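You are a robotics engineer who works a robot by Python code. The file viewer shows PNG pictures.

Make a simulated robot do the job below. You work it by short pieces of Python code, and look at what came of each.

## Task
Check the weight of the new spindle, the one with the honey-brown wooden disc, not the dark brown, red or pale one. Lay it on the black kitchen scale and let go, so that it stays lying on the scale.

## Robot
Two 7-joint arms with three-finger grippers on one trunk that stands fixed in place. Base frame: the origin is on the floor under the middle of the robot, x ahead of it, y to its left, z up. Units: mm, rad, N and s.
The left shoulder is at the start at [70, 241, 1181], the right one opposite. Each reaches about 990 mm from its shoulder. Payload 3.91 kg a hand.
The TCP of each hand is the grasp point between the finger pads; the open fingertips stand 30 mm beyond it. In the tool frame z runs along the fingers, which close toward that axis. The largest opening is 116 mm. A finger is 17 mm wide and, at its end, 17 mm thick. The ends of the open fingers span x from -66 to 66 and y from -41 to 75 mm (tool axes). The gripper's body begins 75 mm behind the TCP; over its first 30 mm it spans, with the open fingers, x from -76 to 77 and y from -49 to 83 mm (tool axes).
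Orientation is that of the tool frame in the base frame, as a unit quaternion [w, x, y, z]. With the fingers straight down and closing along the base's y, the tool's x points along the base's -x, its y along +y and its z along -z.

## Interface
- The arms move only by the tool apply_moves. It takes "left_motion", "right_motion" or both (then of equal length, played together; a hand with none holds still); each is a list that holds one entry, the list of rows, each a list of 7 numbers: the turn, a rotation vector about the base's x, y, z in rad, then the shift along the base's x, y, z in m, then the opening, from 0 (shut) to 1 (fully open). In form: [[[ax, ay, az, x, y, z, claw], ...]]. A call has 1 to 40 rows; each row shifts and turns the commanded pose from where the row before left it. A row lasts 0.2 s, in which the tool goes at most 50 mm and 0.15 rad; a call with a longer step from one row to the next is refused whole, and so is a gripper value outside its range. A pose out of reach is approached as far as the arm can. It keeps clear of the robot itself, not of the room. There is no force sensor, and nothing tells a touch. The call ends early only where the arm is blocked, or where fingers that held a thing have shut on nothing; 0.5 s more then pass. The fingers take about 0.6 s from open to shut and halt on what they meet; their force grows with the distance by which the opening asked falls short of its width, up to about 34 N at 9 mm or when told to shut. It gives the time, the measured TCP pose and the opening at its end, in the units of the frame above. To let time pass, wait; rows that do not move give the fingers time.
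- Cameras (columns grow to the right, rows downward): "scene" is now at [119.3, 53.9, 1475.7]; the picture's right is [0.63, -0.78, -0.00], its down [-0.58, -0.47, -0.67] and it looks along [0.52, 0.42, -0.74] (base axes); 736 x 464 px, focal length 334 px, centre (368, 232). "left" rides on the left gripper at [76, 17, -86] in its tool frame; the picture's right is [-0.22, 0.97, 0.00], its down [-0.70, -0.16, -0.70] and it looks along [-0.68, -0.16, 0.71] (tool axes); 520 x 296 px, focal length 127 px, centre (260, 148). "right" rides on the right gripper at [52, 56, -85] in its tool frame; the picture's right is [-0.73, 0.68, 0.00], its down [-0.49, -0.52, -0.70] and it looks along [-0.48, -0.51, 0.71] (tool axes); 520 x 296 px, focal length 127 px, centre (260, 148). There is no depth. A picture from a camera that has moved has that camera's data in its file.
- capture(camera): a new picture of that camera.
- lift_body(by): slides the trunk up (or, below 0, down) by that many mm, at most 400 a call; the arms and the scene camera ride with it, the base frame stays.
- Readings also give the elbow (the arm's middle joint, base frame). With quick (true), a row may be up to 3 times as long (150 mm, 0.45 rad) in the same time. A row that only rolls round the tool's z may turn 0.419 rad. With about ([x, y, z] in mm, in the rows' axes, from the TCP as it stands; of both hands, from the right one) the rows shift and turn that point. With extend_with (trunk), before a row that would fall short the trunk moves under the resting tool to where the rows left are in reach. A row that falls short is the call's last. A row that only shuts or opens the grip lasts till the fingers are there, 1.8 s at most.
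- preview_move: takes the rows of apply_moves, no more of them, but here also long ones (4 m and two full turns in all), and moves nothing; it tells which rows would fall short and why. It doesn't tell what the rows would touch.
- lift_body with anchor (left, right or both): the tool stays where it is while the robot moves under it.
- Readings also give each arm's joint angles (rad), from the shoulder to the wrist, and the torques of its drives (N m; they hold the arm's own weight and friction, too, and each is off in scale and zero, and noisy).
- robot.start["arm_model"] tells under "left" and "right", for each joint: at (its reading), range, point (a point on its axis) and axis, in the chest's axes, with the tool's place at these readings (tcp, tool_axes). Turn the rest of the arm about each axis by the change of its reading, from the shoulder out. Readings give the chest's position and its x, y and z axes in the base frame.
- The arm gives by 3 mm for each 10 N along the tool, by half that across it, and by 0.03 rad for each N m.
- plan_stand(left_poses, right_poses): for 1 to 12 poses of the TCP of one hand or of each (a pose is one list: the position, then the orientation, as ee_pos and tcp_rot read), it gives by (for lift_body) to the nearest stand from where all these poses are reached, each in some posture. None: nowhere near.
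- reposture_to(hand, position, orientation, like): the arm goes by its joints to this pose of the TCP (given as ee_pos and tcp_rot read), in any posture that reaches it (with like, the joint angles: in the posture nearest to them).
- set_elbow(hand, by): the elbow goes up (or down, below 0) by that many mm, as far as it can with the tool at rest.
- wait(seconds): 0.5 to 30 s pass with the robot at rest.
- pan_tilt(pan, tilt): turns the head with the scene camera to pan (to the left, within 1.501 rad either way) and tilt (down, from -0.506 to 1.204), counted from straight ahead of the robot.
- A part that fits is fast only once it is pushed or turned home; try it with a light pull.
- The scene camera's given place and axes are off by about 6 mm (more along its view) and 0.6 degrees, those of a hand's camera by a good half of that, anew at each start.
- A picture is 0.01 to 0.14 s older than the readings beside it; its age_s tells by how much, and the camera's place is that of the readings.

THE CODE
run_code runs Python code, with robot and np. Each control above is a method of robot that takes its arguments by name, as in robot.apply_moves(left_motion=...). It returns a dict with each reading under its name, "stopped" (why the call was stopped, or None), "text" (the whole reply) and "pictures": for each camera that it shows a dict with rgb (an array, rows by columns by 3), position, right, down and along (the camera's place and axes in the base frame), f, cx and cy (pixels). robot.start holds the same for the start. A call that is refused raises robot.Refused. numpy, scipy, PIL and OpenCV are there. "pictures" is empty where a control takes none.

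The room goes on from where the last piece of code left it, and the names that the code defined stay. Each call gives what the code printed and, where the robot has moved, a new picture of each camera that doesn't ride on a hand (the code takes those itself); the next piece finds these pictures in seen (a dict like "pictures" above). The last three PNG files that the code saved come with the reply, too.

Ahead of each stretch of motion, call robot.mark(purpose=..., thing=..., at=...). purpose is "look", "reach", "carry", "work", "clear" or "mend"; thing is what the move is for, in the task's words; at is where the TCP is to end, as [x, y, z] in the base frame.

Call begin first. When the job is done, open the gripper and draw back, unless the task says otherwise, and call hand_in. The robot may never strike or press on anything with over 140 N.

Request:
begin()

```text
The code runs in /workdir/runs/start0.
time: 0.0
left_ee_pos: [378.9, 585.9, 1052.6]
left_tcp_rot: [-0.001, -0.001, 1.0, 0.0]
left_width: 115.9
left_joint angles: [2.806, 0.15, -0.881, 1.986, 0.483, -0.977, -0.77]
left_joint torques: [12.28, -11.09, -2.28, -7.39, 0.15, -0.09, 0.03]
left_elbow: [208.2, 320.9, 1516.2]
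right_ee_pos: [436.0, 10.9, 1091.4]
right_tcp_rot: [0.001, 0.0, 1.0, 0.001]
right_width: 116.3
right_joint angles: [2.438, 0.356, 1.084, 2.021, 1.89, 1.405, -2.229]
right_joint torques: [19.47, 2.77, 9.37, -5.46, -0.39, 0.19, 0.25]
right_elbow: [312.8, -344.4, 1443.9]
trunk travel left (down, up): [-718.0, 122.0]
chest position: [3.3, 1.8, 1181.1]
chest axes: [[1.0, 0.0004, -0.0031], [-0.0004, 1.0, -0.0013], [0.0031, 0.0013, 1.0]]
head pan, tilt: [0.677, 0.834]
at 0 s; pictures: scene
```

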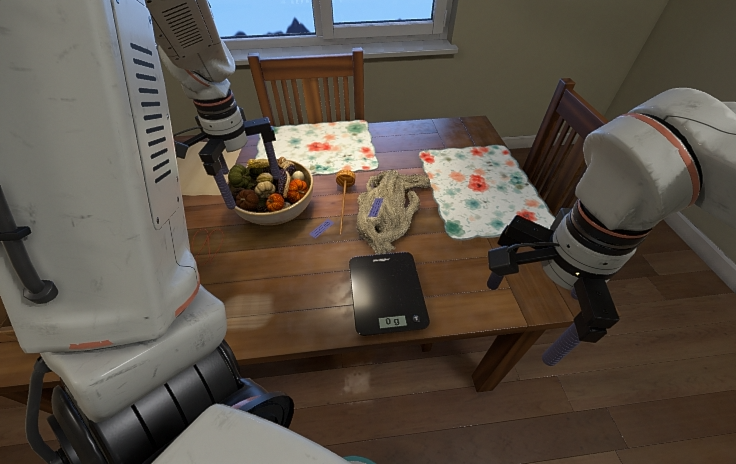

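```python
from PIL import Image
import json
print(robot.start.keys())
print(robot.start['text'])
def save(p,name,s=2,crop=None):
    im=Image.fromarray(np.asarray(p['rgb']).astype(np.uint8))
    if crop: im=im.crop(crop)
    im=im.resize((int(im.width*s),int(im.height*s)),Image.LANCZOS); im.save(name)
r=robot.capture(camera='scene'); S0=r['pictures']['scene']
L0=robot.capture(camera='left')['pictures']['left']
R0=robot.capture(camera='right')['pictures']['right']
for p in (S0,L0,R0): print({k:v for k,v in p.items() if k!='rgb'})
save(S0,'s.png',4,(170,130,470,350)); save(L0,'l.png',2.5); save(R0,'r.png',2.5)
print(robot.start['arm_model'])
```

```text
dict_keys(['stopped', 'text', 'time', 'left_ee_pos', 'left_tcp_rot', 'left_width', 'left_joint angles', 'left_joint torques', 'left_elbow', 'right_ee_pos', 'right_tcp_rot', 'right_width', 'right_joint angles', 'right_joint torques', 'right_elbow', 'trunk travel left (down, up)', 'chest position', 'chest axes', 'head pan, tilt', 'pictures', 'arm_model'])
time: 0.0
left_ee_pos: [378.9, 585.9, 1052.6]
left_tcp_rot: [-0.001, -0.001, 1.0, 0.0]
left_width: 115.9
left_joint angles: [2.806, 0.15, -0.881, 1.986, 0.483, -0.977, -0.77]
left_joint torques: [12.28, -11.09, -2.28, -7.39, 0.15, -0.09, 0.03]
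left_elbow: [208.2, 320.9, 1516.2]
right_ee_pos: [436.0, 10.9, 1091.4]
right_tcp_rot: [0.001, 0.0, 1.0, 0.001]
right_width: 116.3
right_joint angles: [2.438, 0.356, 1.084, 2.021, 1.89, 1.405, -2.229]
right_joint torques: [19.47, 2.77, 9.37, -5.46, -0.39, 0.19, 0.25]
right_elbow: [312.8, -344.4, 1443.9]
trunk travel left (down, up): [-718.0, 122.0]
chest position: [3.3, 1.8, 1181.1]
chest axes: [[1.0, 0.0004, -0.0031], [-0.0004, 1.0, -0.0013], [0.0031, 0.0013, 1.0]]
head pan, tilt: [0.677, 0.834]
{'position': array([ 119.3,   53.9, 1475.7]), 'right': array([ 0.6269, -0.7791, -0.001 ]), 'down': array([-0.5793, -0.4654, -0.6692]), 'along': array([ 0.5209,  0.4201, -0.7431]), 'f': 334.2, 'cx': 368.0, 'cy': 232.0, 'age_s': 0.105}
{'position': array([ 303.8,  603.4, 1140.9]), 'right': array([0.2239, 0.9747, 0.0011]), 'down': array([ 0.6969, -0.1608,  0.6989]), 'along': array([ 0.6813, -0.1558, -0.7153]), 'f': 126.7, 'cx': 260.0, 'cy': 148.0, 'age_s': 0.081}
{'position': array([ 382.5,   66.4, 1177.4]), 'right': array([7.320e-01, 6.812e-01, 2.000e-04]), 'down': array([ 0.4868, -0.5234,  0.6993]), 'along': array([ 0.4765, -0.5119, -0.7148]), 'f': 126.7, 'cx': 260.0, 'cy': 148.0, 'age_s': 0.1}
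{'left': {'at': [2.80579, 0.1501, -0.88157, 1.98584, 0.48398, -0.97686, -0.76986], 'range': [[-1.15192, 2.96706], [-0.40143, 2.56563], [-2.56563, 2.56563], [0.03491, 2.51327], [-2.86234, 2.86234], [-2.86234, 2.86234], [-3.00197, 3.00197]], 'point': [[66.3, 163.6, 0.8], [66.3, 239.5, 0.9], [102.1, 255.9, 104.7], [204.1, 319.2, 336.6], [269.2, 413.3, 277.2], [371.4, 582.7, 100.7], [371.7, 582.9, 45.7]], 'axis': [[0.0, -1.0, -0.0013], [-0.9452, -0.0004, 0.3266], [-0.3229, -0.1483, -0.9347], [-0.7605, 0.6286, 0.163], [-0.3854, -0.6389, 0.6658], [0.6007, -0.6226, 0.5015], [-0.0053, -0.003, 1.0]], 'slides': [False, False, False, False, False, False, False], 'tcp': [372.6, 583.4, -124.3], 'tool_axes': [[-1.0, -0.0011, -0.0053], [-0.0011, 1.0, 0.003], [0.0053, 0.003, -1.0]]}, 'right': {'at': [2.43805, 0.35692, 1.0835, 2.02039, 1.88967, 1.40569, -2.22931], 'range': [[-1.15192, 2.96706], [-0.40143, 2.56563], [-2.56563, 2.56563], [0.03491, 2.51327], [-2.86234, 2.86234], [-2.86234, 2.86234], [-3.00197, 3.00197]], 'point': [[66.3, -166.6, 0.4], [66.3, -242.5, 0.3], [133.3, -281.4, 79.8], [307.9, -345.2, 263.2], [363.3, -231.7, 237.1], [426.7, 6.3, 139.2], [427.1, 6.5, 84.2]], 'axis': [[0.0, -1.0, -0.0013], [0.7646, 0.0008, -0.6445], [0.6039, -0.3503, 0.716], [-0.5702, 0.4379, 0.6951], [0.2392, 0.8979, -0.3695], [-0.6814, 0.5315, -0.5033], [0.0066, 0.0027, -1.0]], 'slides': [False, False, False, False, False, False, False], 'tcp': [428.2, 6.9, -85.8], 'tool_axes': [[-1.0, 0.0004, -0.0066], [0.0004, 1.0, 0.0027], [0.0066, 0.0027, -1.0]]}}
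at 0 s; pictures: s.png, l.png, r.png
```

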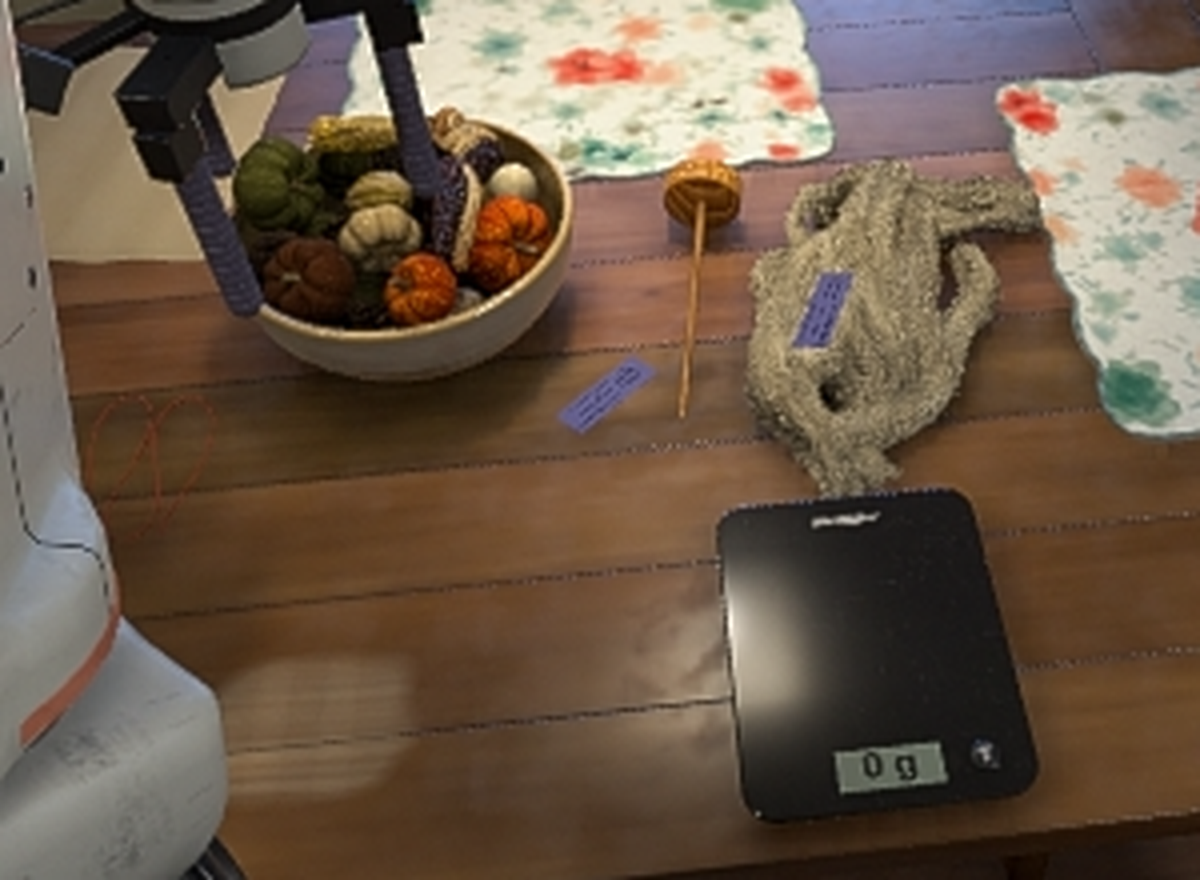

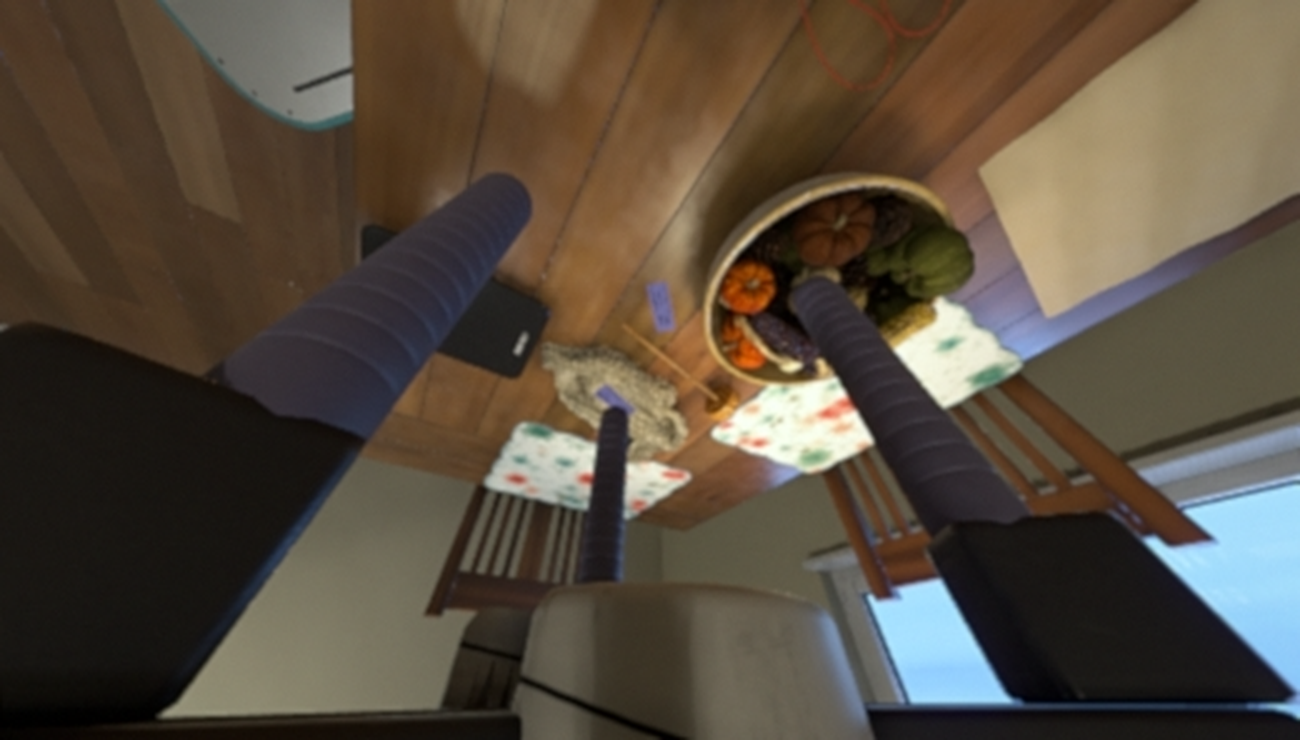

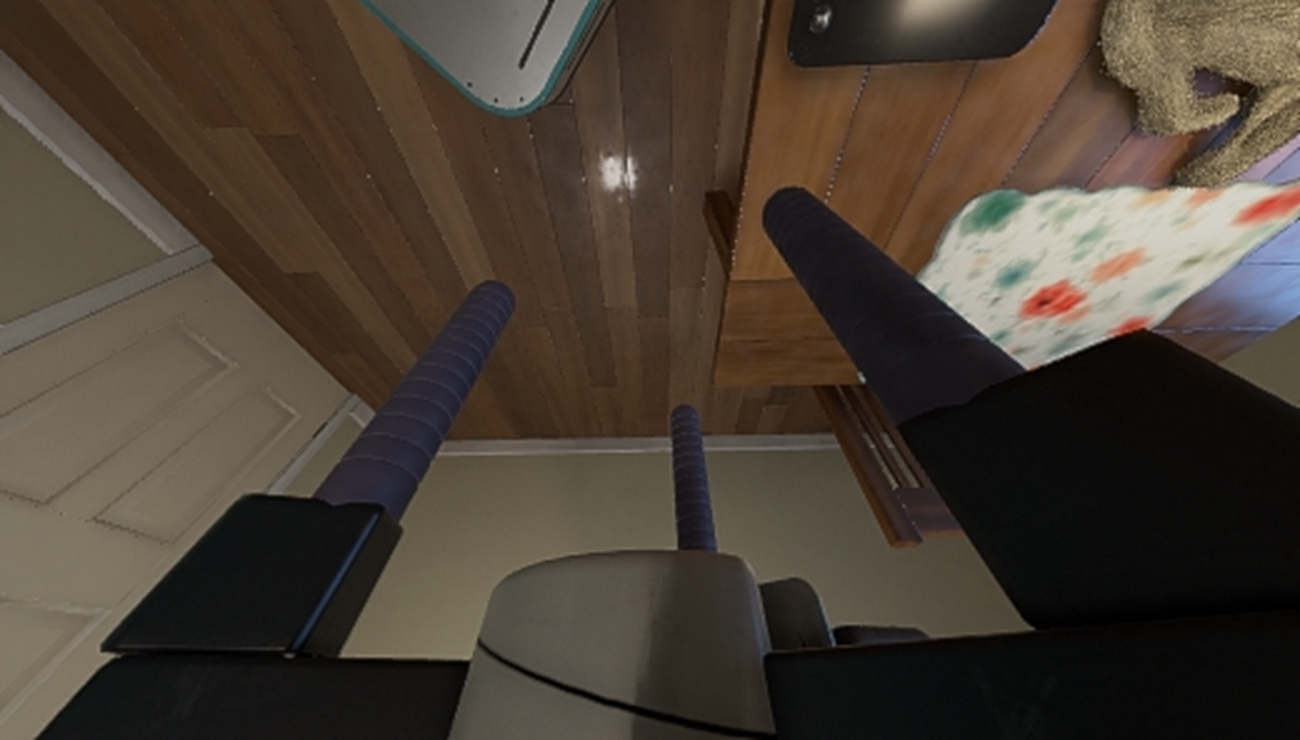

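```python
save(S0,'s.png',12,(315,160,385,245)); save(L0,'l.png',12,(235,110,315,180)); save(S0,'s2.png',9,(340,240,440,345))
```

```text
at 0 s; pictures: s.png, l.png, s2.png
```

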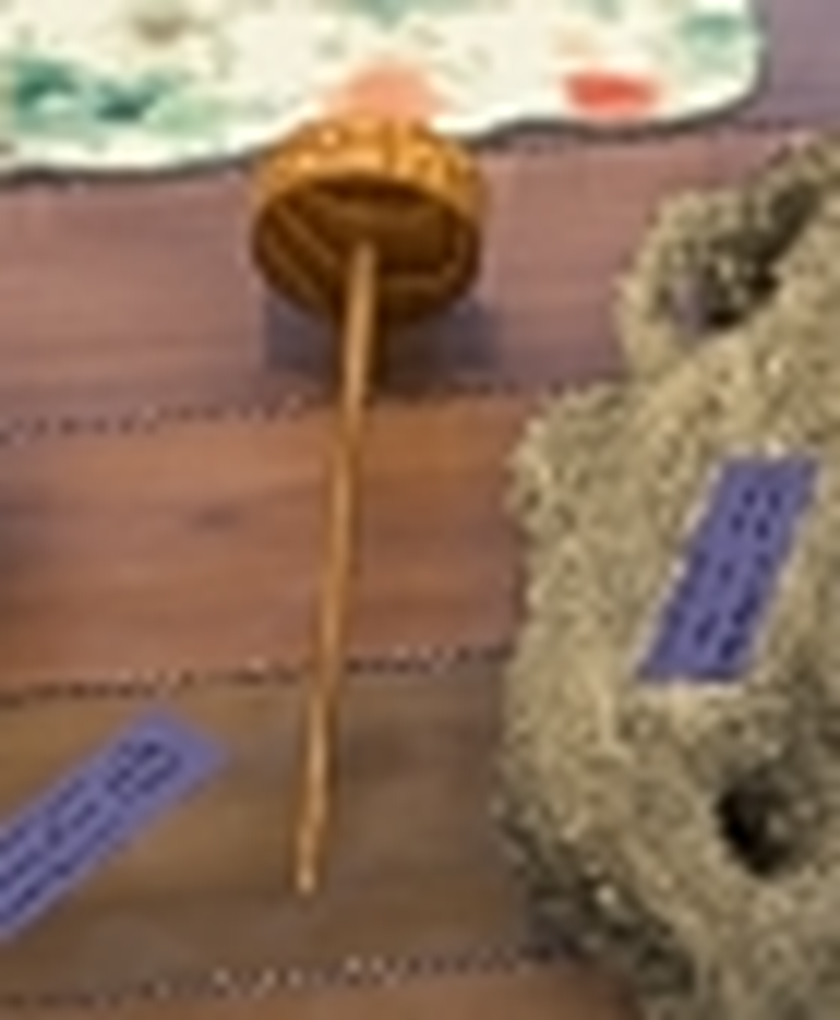

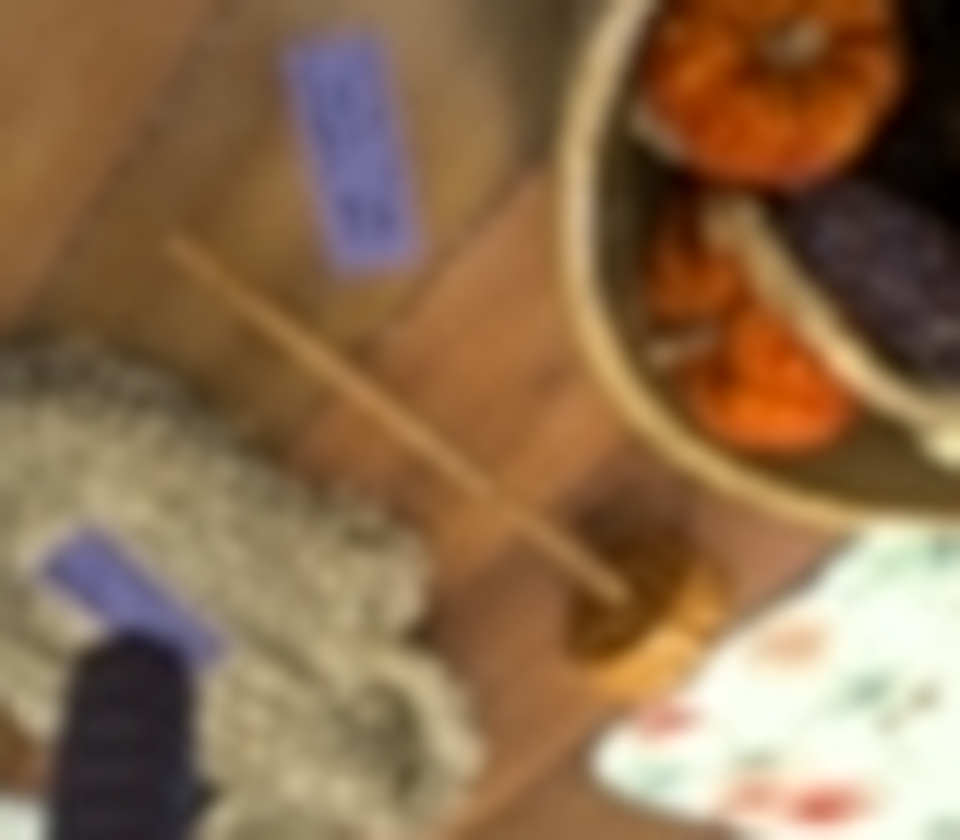

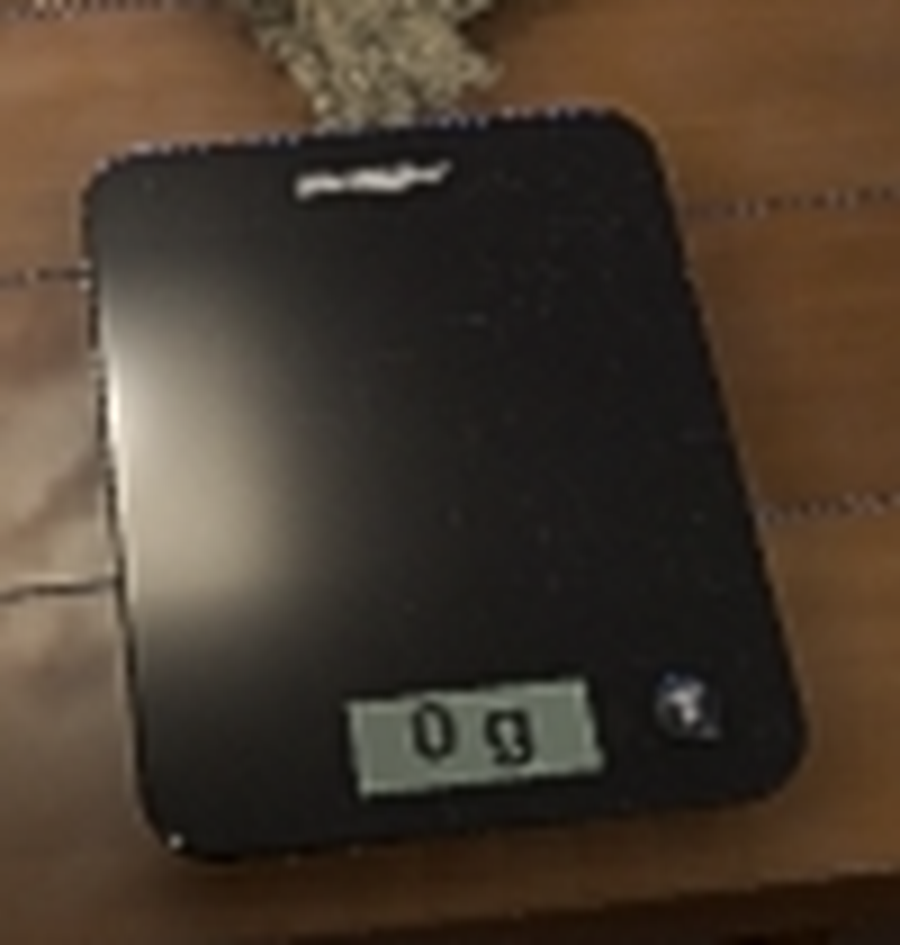

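```python
def ray(p,u,v):
    d=np.array(p['along'])+np.array(p['right'])*(u-p['cx'])/p['f']+np.array(p['down'])*(v-p['cy'])/p['f']
    return np.array(p['position'],float),d/np.linalg.norm(d)
def tri(*obs):
    A=np.zeros((3,3));b=np.zeros(3);rs=[ray(*o) for o in obs]
    for o,d in rs:
        M=np.eye(3)-np.outer(d,d);A+=M;b+=M@o
    x=np.linalg.solve(A,b)
    return x.round(1),[round(float(np.linalg.norm(np.cross(x-o,d))),1) for o,d in rs]
def plane(p,u,v,z):
    o,d=ray(p,u,v);return o+d*(z-o[2])/d[2]
def proj(p,x):
    d=np.array(x)-p['position'];z=d@p['along']
    return np.array([p['cx']+p['f']*(d@p['right'])/z,p['cy']+p['f']*(d@p['down'])/z])
s=lambda x,y:(S0,315+x/12,160+y/12)
l=lambda x,y:(L0,235+x/12,110+y/12)
s2=lambda x,y:(S0,340+x/9,240+y/9)
print('tip',tri(s(305,893),l(168,237)))
print('shaft/disc',tri(s(364,245),l(625,600)))
print('label far corner',tri(s(232,752),l(338,280)),tri(s(160,705),l(422,262)))
print('logo',tri(s2(372,180),(L0,521/2.5,343/2.5)))
print('button',tri(s2(688,708),(R0,821/2.5,17/2.5)))
print('mat red',tri((S0,477,183),(R0,1053/2.5,300/2.5)),tri((S0,454,228),(R0,993/2.5,211/2.5),(L0,539/2.5,431/2.5)))
```

```text
tip (array([556.2, 505.6, 773.6]), [0.3, 0.3])
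shaft/disc (array([712. , 622.6, 807.9]), [0.0, 0.0])
label far corner (array([581.4, 551.2, 773. ]), [2.0, 2.0]) (array([582.8, 577.1, 770.9]), [1.4, 1.4])
logo (array([548. , 356. , 785.4]), [0.7, 0.7])
button (array([475.8, 193.7, 762.6]), [5.4, 5.4])
mat red (array([1136.6,  343.7,  669.6]), [4.8, 4.8]) (array([781.2, 262.9, 765.5]), [8.1, 7.0, 1.4])
at 0 s; pictures: none, as the robot has not moved
```

```python
import cv2
def ortho(p,z,x0,x1,y0,y1,sc=2,grid=50):
    # image: up=+x, left=+y
    xs=np.arange(x1,x0,-1/sc);ys=np.arange(y1,y0,-1/sc)
    X,Y=np.meshgrid(xs,ys,indexing='ij');P=np.stack([X,Y,np.full_like(X,z)],-1)-p['position']
    Z=P@p['along'];u=p['cx']+p['f']*(P@p['right'])/Z-.5;v=p['cy']+p['f']*(P@p['down'])/Z-.5
    u[Z<=0]=-9
    im=cv2.remap(np.asarray(p['rgb']).astype(np.uint8),u.astype(np.float32),v.astype(np.float32),cv2.INTER_CUBIC)
    if grid:
      ov=im.copy()
      for x in range(int(np.ceil(x0/grid))*grid,x1,grid):
        r=int((x1-x)*sc);cv2.line(ov,(0,r),(im.shape[1],r),(0,255,255),1);cv2.putText(im,str(x),(2,r-2),0,.45,(0,255,255),1);cv2.putText(ov,str(x),(2,r-2),0,.45,(0,255,255),1)
      for y in range(int(np.ceil(y0/grid))*grid,y1,grid):
        c=int((y1-y)*sc);cv2.line(ov,(c,0),(c,im.shape[0]),(0,255,255),1);cv2.putText(im,str(y),(c+2,12),0,.45,(0,255,255),1);cv2.putText(ov,str(y),(c+2,12),0,.45,(0,255,255),1)
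      im=cv2.addWeighted(im,.7,ov,.3,0)
    return im
Image.fromarray(ortho(S0,771,300,900,100,850,1.5)).save('s.png')
Image.fromarray(ortho(S0,788,320,660,120,470,2.5)).save('s2.png')
Image.fromarray(np.hstack([ortho(L0,788,320,660,120,470,2),ortho(R0,788,320,660,120,470,2)])).save('l.png')
for n,c in dict(tl=(78,160),tr=(650,105),br=(822,790),bl=(148,868),d1=(350,703),d2=(586,682),d3=(603,770),d4=(360,797),btn=(688,708)).items(): print(n,plane(*s2(*c),788).round(1))
for c in [(250,240),(484,240),(367,175),(367,115),(367,325)]: print(plane(*s(*c),806).round(1))
```

```text
tl [500.  425.4 788. ]
tr [620.  308.4 788. ]
br [467.7 156.2 788. ]
bl [349.1 271.7 788. ]
d1 [413.8 260.3 788. ]
d2 [455.5 217.7 788. ]
d3 [438.5 200.9 788. ]
d4 [395.4 243.1 788. ]
btn [465.5 193.8 788. ]
[696.6 648.8 806. ]
[734.9 601.1 806. ]
[736.  642.8 806. ]
[755.4 659.9 806. ]
[690.2 602.4 806. ]
at 0 s; pictures: s.png, s2.png, l.png
```

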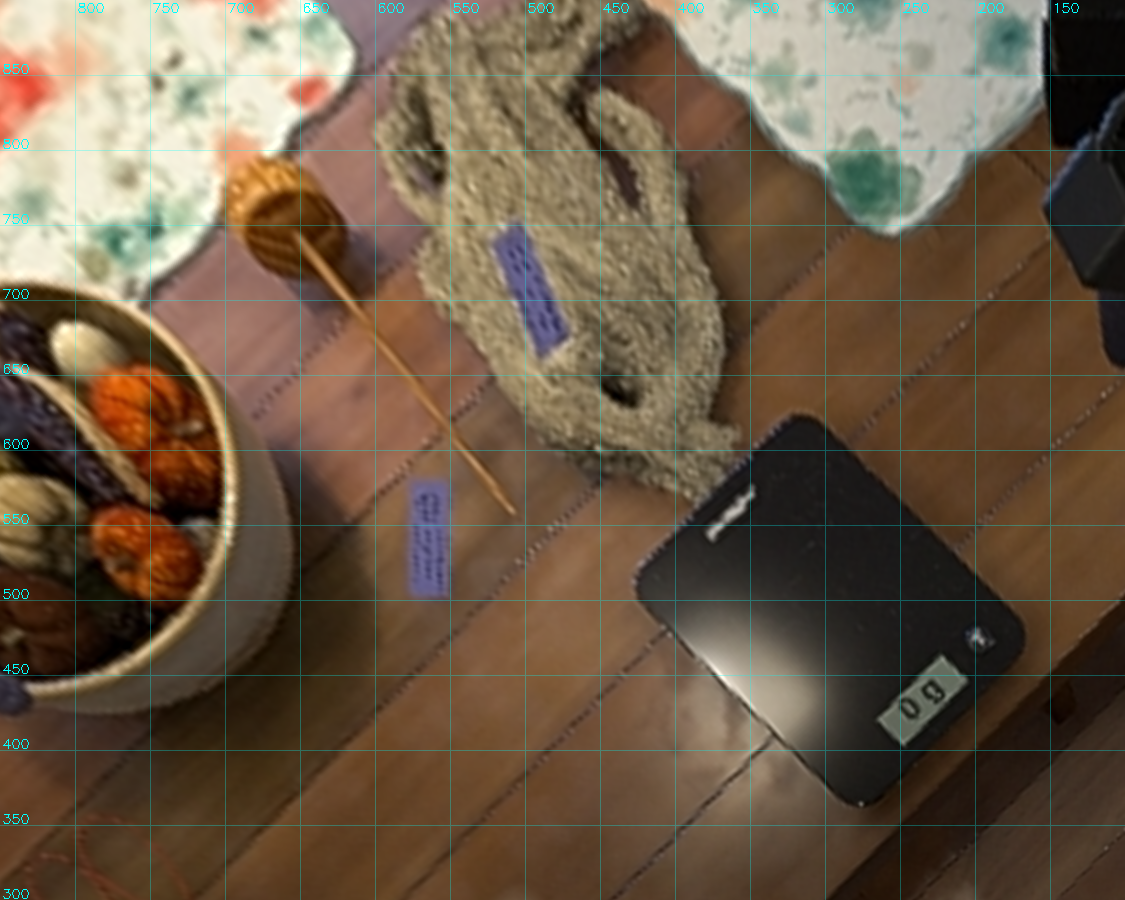

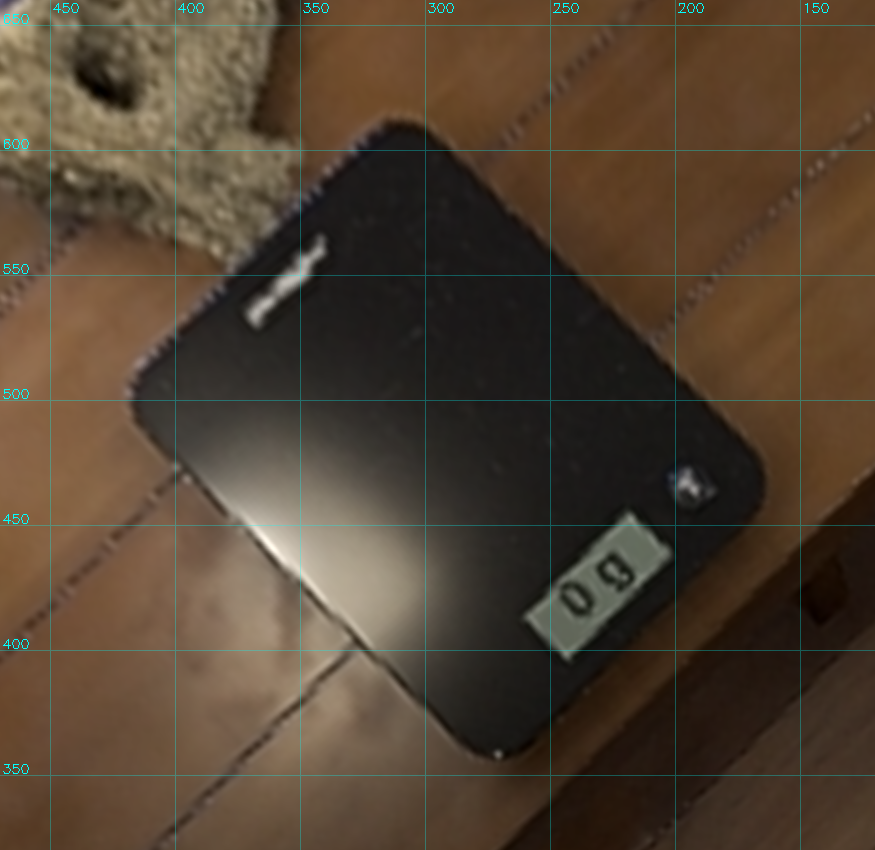

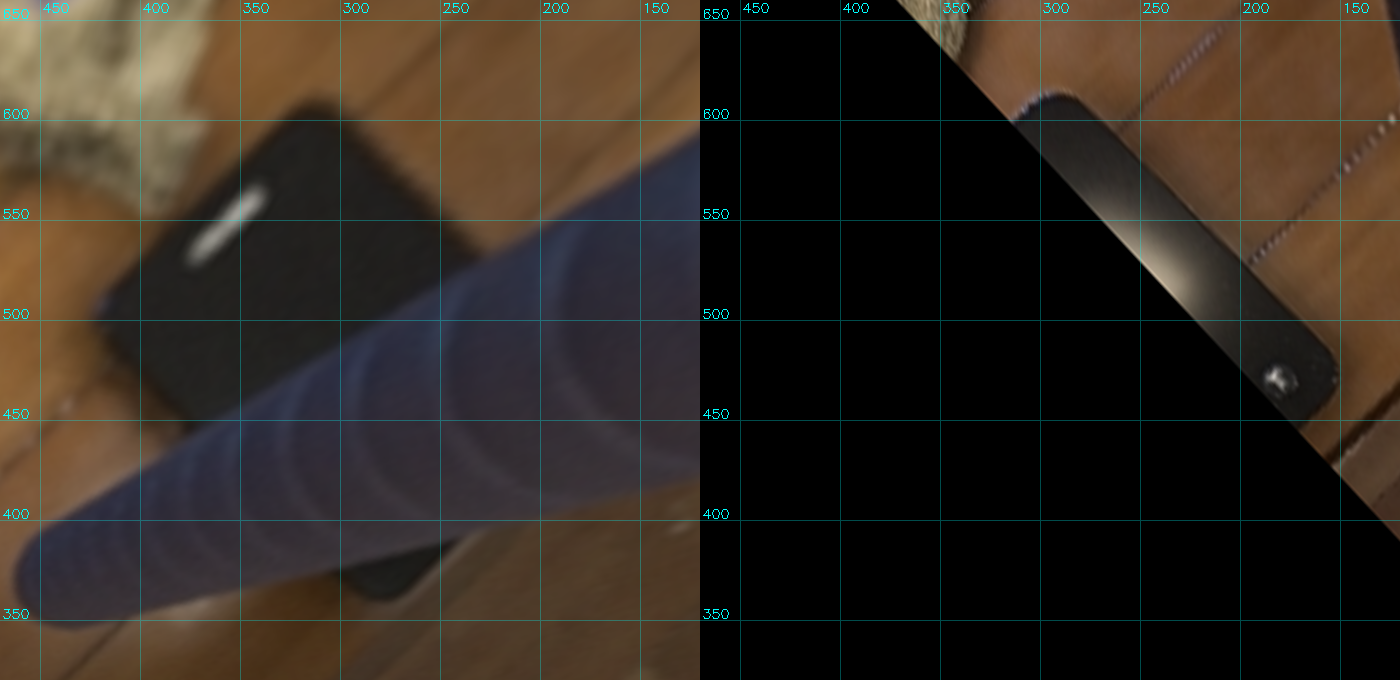

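```python
from scipy.spatial.transform import Rotation as Rot
tip=np.array([556.2,505.6,773.6]);hub=np.array([713.,623.5,805.])
a=(hub-tip)[:2];a/=np.linalg.norm(a);yaw=np.arctan2(a[1],a[0]);nrm=np.array([-a[1],a[0]])
g=hub[:2]-45*a-4*nrm
print(np.degrees(yaw),g)
cur=dict(p=np.array(robot.start['left_ee_pos'],float),yaw=0.,w=1.)
def ease(n): 
    t=np.linspace(0,1,n+1);return t*t*(3-2*t)
def bez(P,t):
    P=[np.array(p,float) for p in P]
    while len(P)>1: P=[p*(1-t)+q*t for p,q in zip(P[:-1],P[1:])]
    return P[0]
def rows_from(ps,yaws,ws):
    return [[0,0,float(yaws[i]-yaws[i-1]),*[float(v) for v in (ps[i]-ps[i-1])/1000],float(ws[i])] for i in range(1,len(ps))]
def plan(ctrl,yw,w,n):
    e=ease(n);ps=[bez([cur['p']]+ctrl,t) for t in e]
    return rows_from(ps,cur['yaw']+(yw-cur['yaw'])*e,cur['w']+(w-cur['w'])*e)
hover=np.array([g[0],g[1],885.])
rows=plan([[g[0]-30,g[1]-10,1020],hover],yaw,0.38,14)
print(np.abs(np.array(rows)[:,2]).max(),np.linalg.norm(np.array(rows)[:,3:6],axis=1).max())
print(robot.preview_move(left_motion=[rows+[[0,0,0,0,0,-.08,.38],[0,0,0,0,0,.12,0],[0,0,-.5,-.15,-.3,0,0],[0,0,0,0,0,-.1,0]]])['text'])
```

```text
36.93999133645021 [679.43697078 593.25891752]
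0.06860770646790715 0.040928162094335974
every row is in reach
at 0 s; pictures: scene
```

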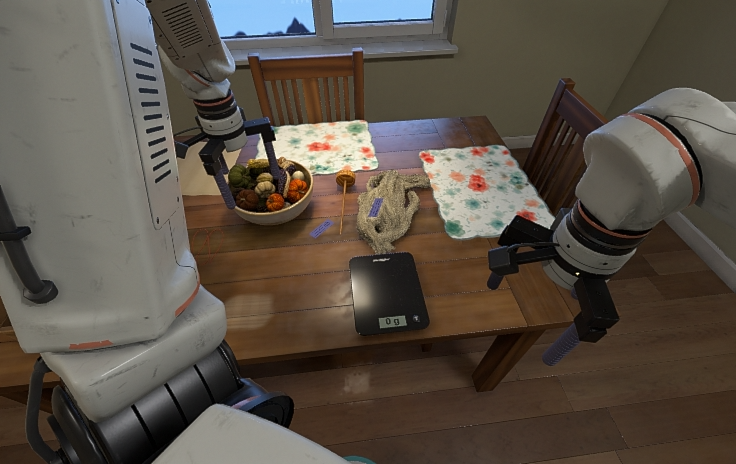

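```python
def go(rows):
    r=robot.apply_moves(left_motion=[rows])
    A=np.array(rows);cur['p']=cur['p']+A[:,3:6].sum(0)*1000;cur['yaw']+=A[:,2].sum();cur['w']=A[-1,6]
    print('stopped',r['stopped'],'t',r['time'],r['left_ee_pos'],r['left_tcp_rot'],r['left_width'],'cmd',cur)
    return r
robot.mark(purpose='reach',thing='new spindle with the honey-brown disc',at=[float(g[0]),float(g[1]),808.])
r=go(rows)
L1=robot.capture(camera='left')['pictures']['left'];S1=robot.capture(camera='scene')['pictures']['scene']
save(L1,'l.png',3);save(S1,'s.png',6,(280,110,420,260))
```

```text
stopped None t 4.0 [678.2, 594.1, 886.4] [0.001, -0.317, 0.948, 0.002] 45.1 cmd {'p': array([679.43697078, 593.25891752, 885.        ]), 'yaw': np.float64(0.6447244744792366), 'w': np.float64(0.38)}
at 4 s; pictures: scene, l.png, s.png
```

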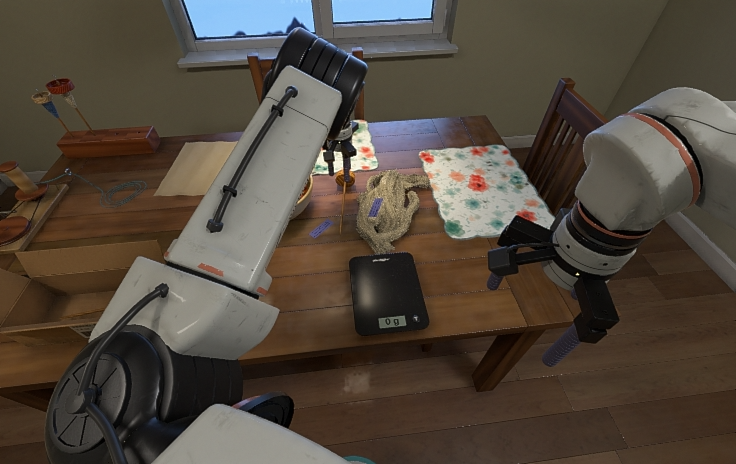

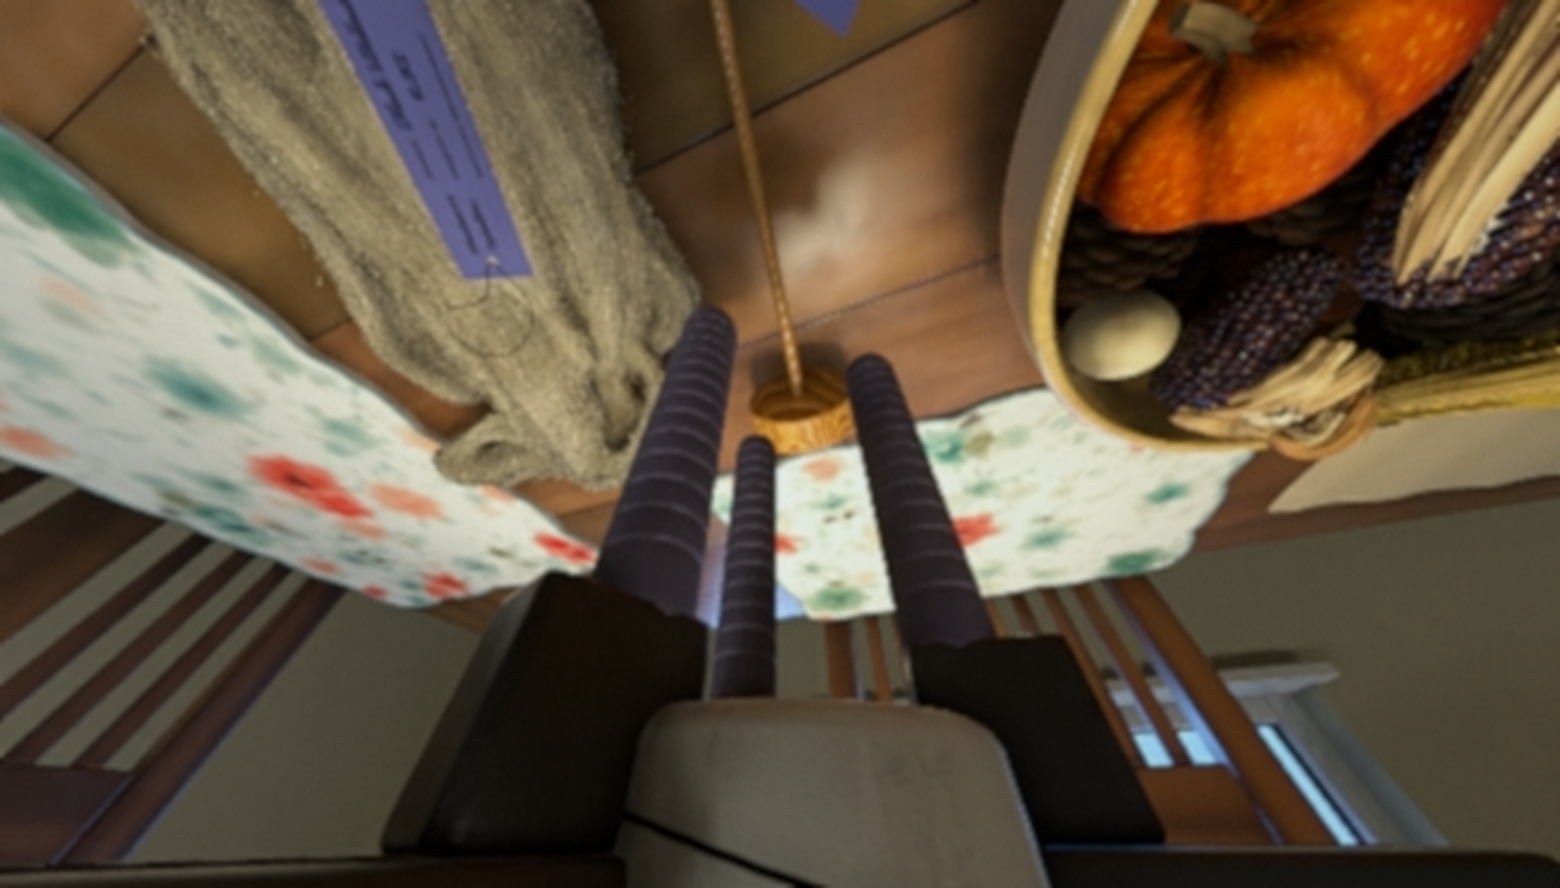

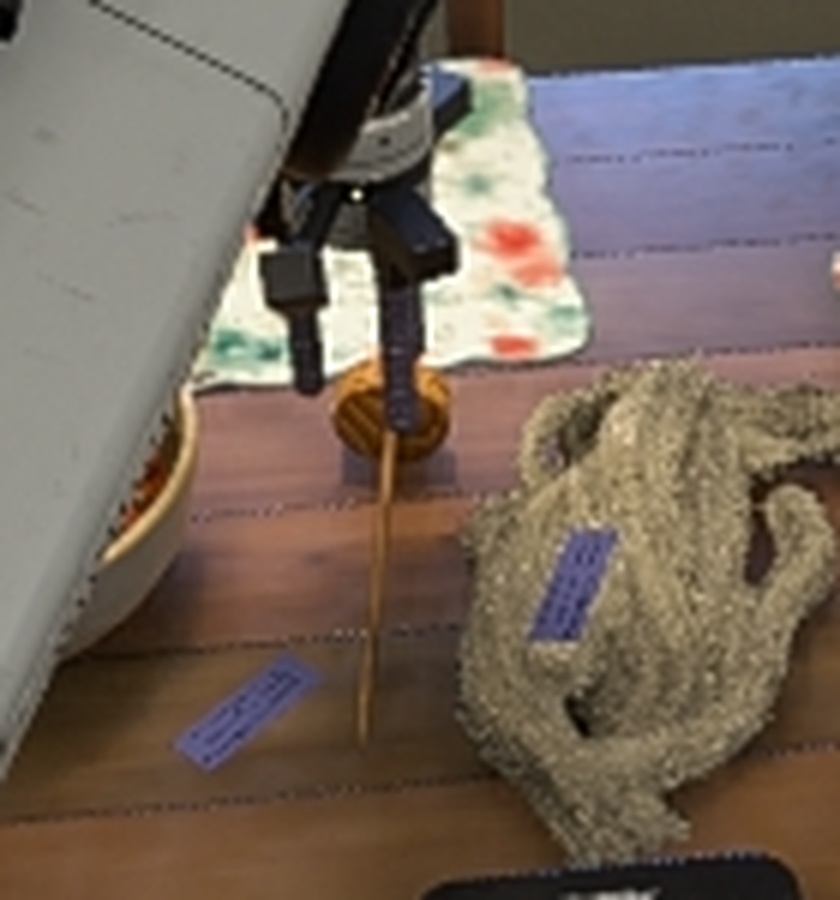

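```python
print({k:v for k,v in L1.items() if k!='rgb'});print({k:v for k,v in S1.items() if k!='rgb'})
r1=robot.capture(camera='left');print(r1['text'])
l1=lambda x,y:(L1,x/3,y/3)
print('hub',tri(l(625,600),l1(797,393)),tri(s(364,245),l1(797,393)),tri(s(364,245),l(625,600),l1(797,393)))
print('label',tri(l(338,280),l1(843,37)),tri(s(232,752),l1(843,37)))
print(plane(*l1(719,0),780),plane(*l1(797,393),803))
save(L1,'l.png',10,(220,90,310,165))
Image.fromarray(np.hstack([ortho(p,771,480,820,470,720,2) for p in (S0,L0,L1)])).save('s.png')
save(S1,'s2.png',5,(0,60,180,260))
```

```text
{'position': array([608.3, 560.6, 973.3]), 'right': array([-0.41  ,  0.9121,  0.0025]), 'down': array([0.6521, 0.2912, 0.6999]), 'along': array([ 0.6376,  0.2886, -0.7142]), 'f': 126.7, 'cx': 260.0, 'cy': 148.0, 'age_s': 0.082}
{'position': array([ 120.9,   53.7, 1475.5]), 'right': array([ 0.6266, -0.7793, -0.0018]), 'down': array([-0.5803, -0.4651, -0.6686]), 'along': array([ 0.5202,  0.42  , -0.7437]), 'f': 334.2, 'cx': 368.0, 'cy': 232.0, 'age_s': 0.105}
taken
hub (array([723. , 623.2, 798.9]), [0.1, 0.1]) (array([711.9, 619.3, 811.6]), [2.6, 2.6]) (array([715.3, 622.4, 806.3]), [2.5, 1.0, 3.2])
label (array([587.3, 564.6, 774.2]), [13.8, 13.8]) (array([592.8, 575.1, 746.1]), [6.9, 6.9])
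[600.94120045 535.62858648 780.        ] [720.37947959 621.79056923 803.        ]
at 4 s; pictures: l.png, s.png, s2.png
```

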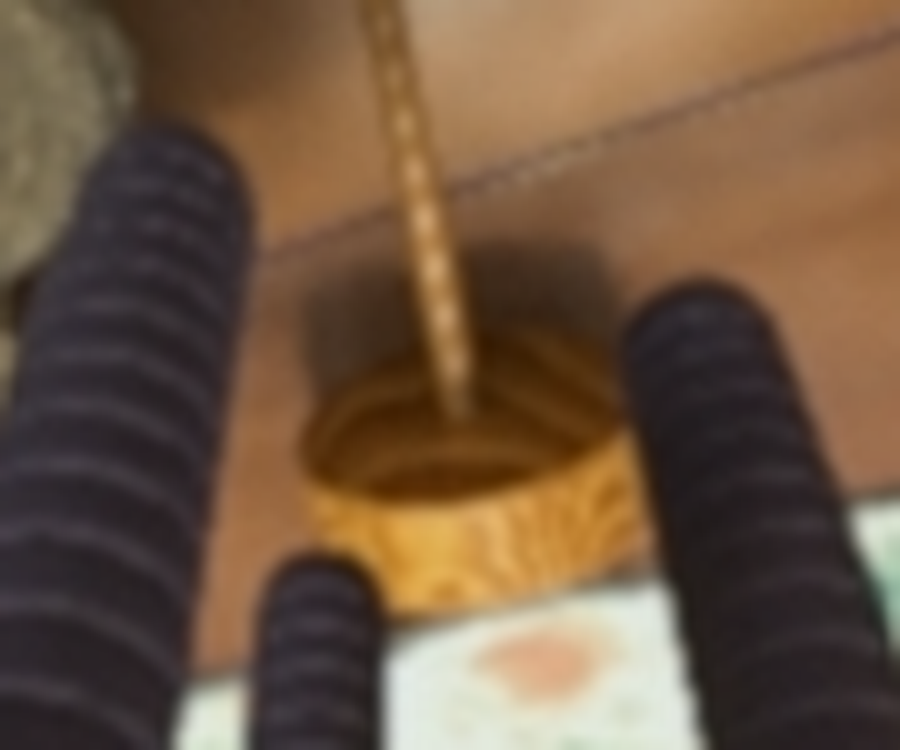

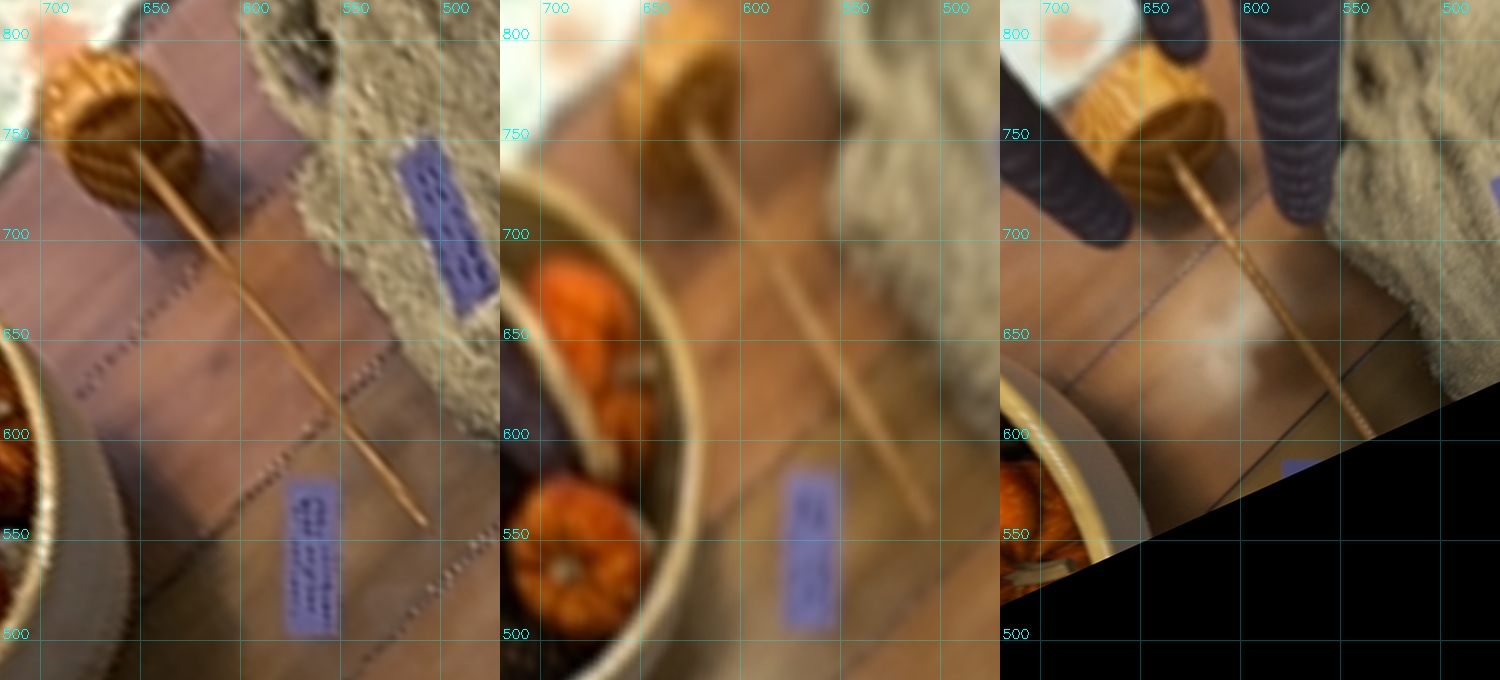

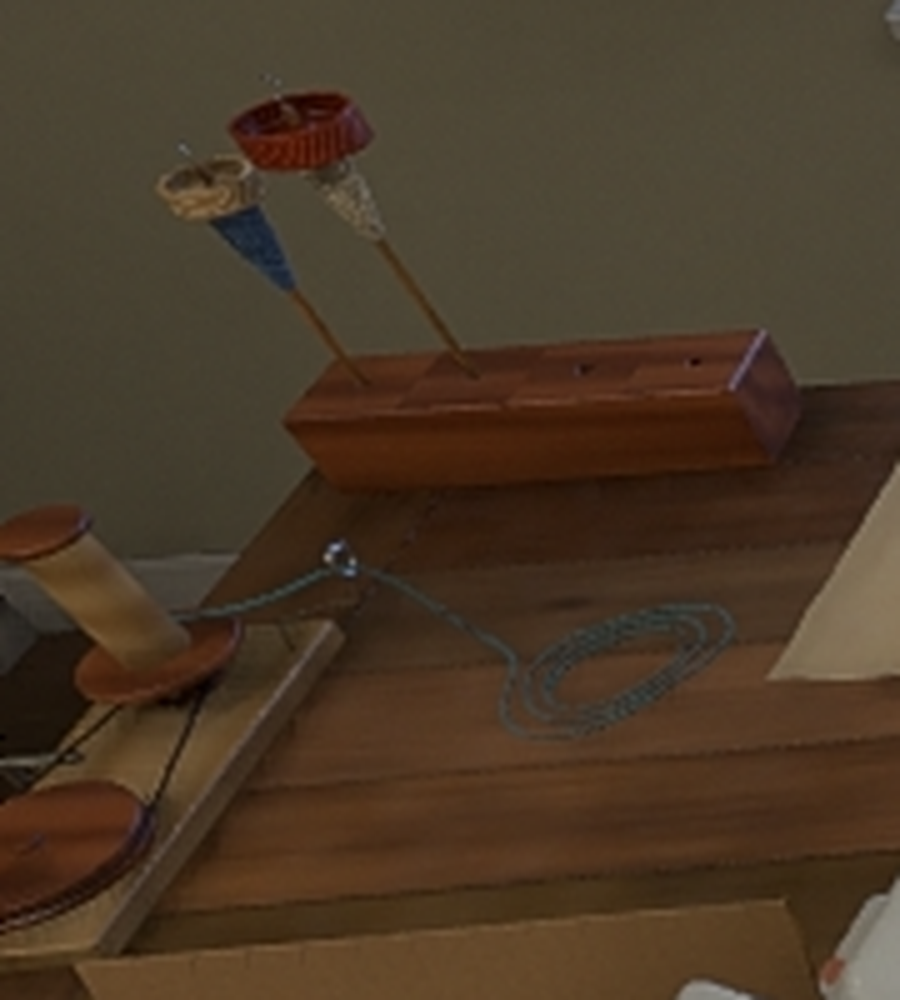

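```python
def toolR(q): return Rot.from_quat([q[1],q[2],q[3],q[0]]).as_matrix()
st0=robot.start;st1=r
def fingers(st,h='left',z=21.5):
    R=toolR(st[h+'_tcp_rot']);p=np.array(st[h+'_ee_pos']);rr=st[h+'_width']/2+8.5
    return [p+R@np.array([rr*np.cos(t),rr*np.sin(t),z]) for t in np.radians([90,210,330])]
def sph(p,c,rad):
    d=c-p['position'];D=np.linalg.norm(d);d/=D;e1=np.cross(d,[0,0,1.]);e1/=np.linalg.norm(e1);e2=np.cross(d,e1)
    k=np.tan(np.arcsin(rad/D))*D
    return np.array([proj(p,c+k*(e1*np.cos(t)+e2*np.sin(t))) for t in np.linspace(0,2*np.pi,60)])
def over(p,crop,sc,curves,name):
    im=np.array(Image.fromarray(np.asarray(p['rgb']).astype(np.uint8)).crop(crop).resize(((crop[2]-crop[0])*sc,(crop[3]-crop[1])*sc),Image.BICUBIC))
    for c in curves: cv2.polylines(im,[np.round(((c-crop[:2])*sc-.5)*16).astype(np.int32)],False,(0,255,0),1,cv2.LINE_AA,4)
    if name: Image.fromarray(im).save(name)
    return im
over(L0,(140,50,390,230),5,[sph(L0,c,8.5) for z in (21.5,-20) for c in fingers(st0,z=z)],'a.png')
over(L1,(190,90,340,230),7,[sph(L1,c,8.5) for z in (21.5,-20) for c in fingers(st1,z=z)],'b.png')
A=over(S0,(210,150,300,220),7,[sph(S0,c,8.5) for c in fingers(st0)],None)
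B=over(S1,(300,130,390,200),7,[sph(S1,c,8.5) for c in fingers(st1)],None)
C=over(S0,(460,260,640,380),7,[sph(S0,c,8.5) for c in fingers(st0,'right')],None)
Image.fromarray(np.vstack([np.hstack([A,B]),C])).save('c.png')
```

```text
at 4 s; pictures: a.png, b.png, c.png
```

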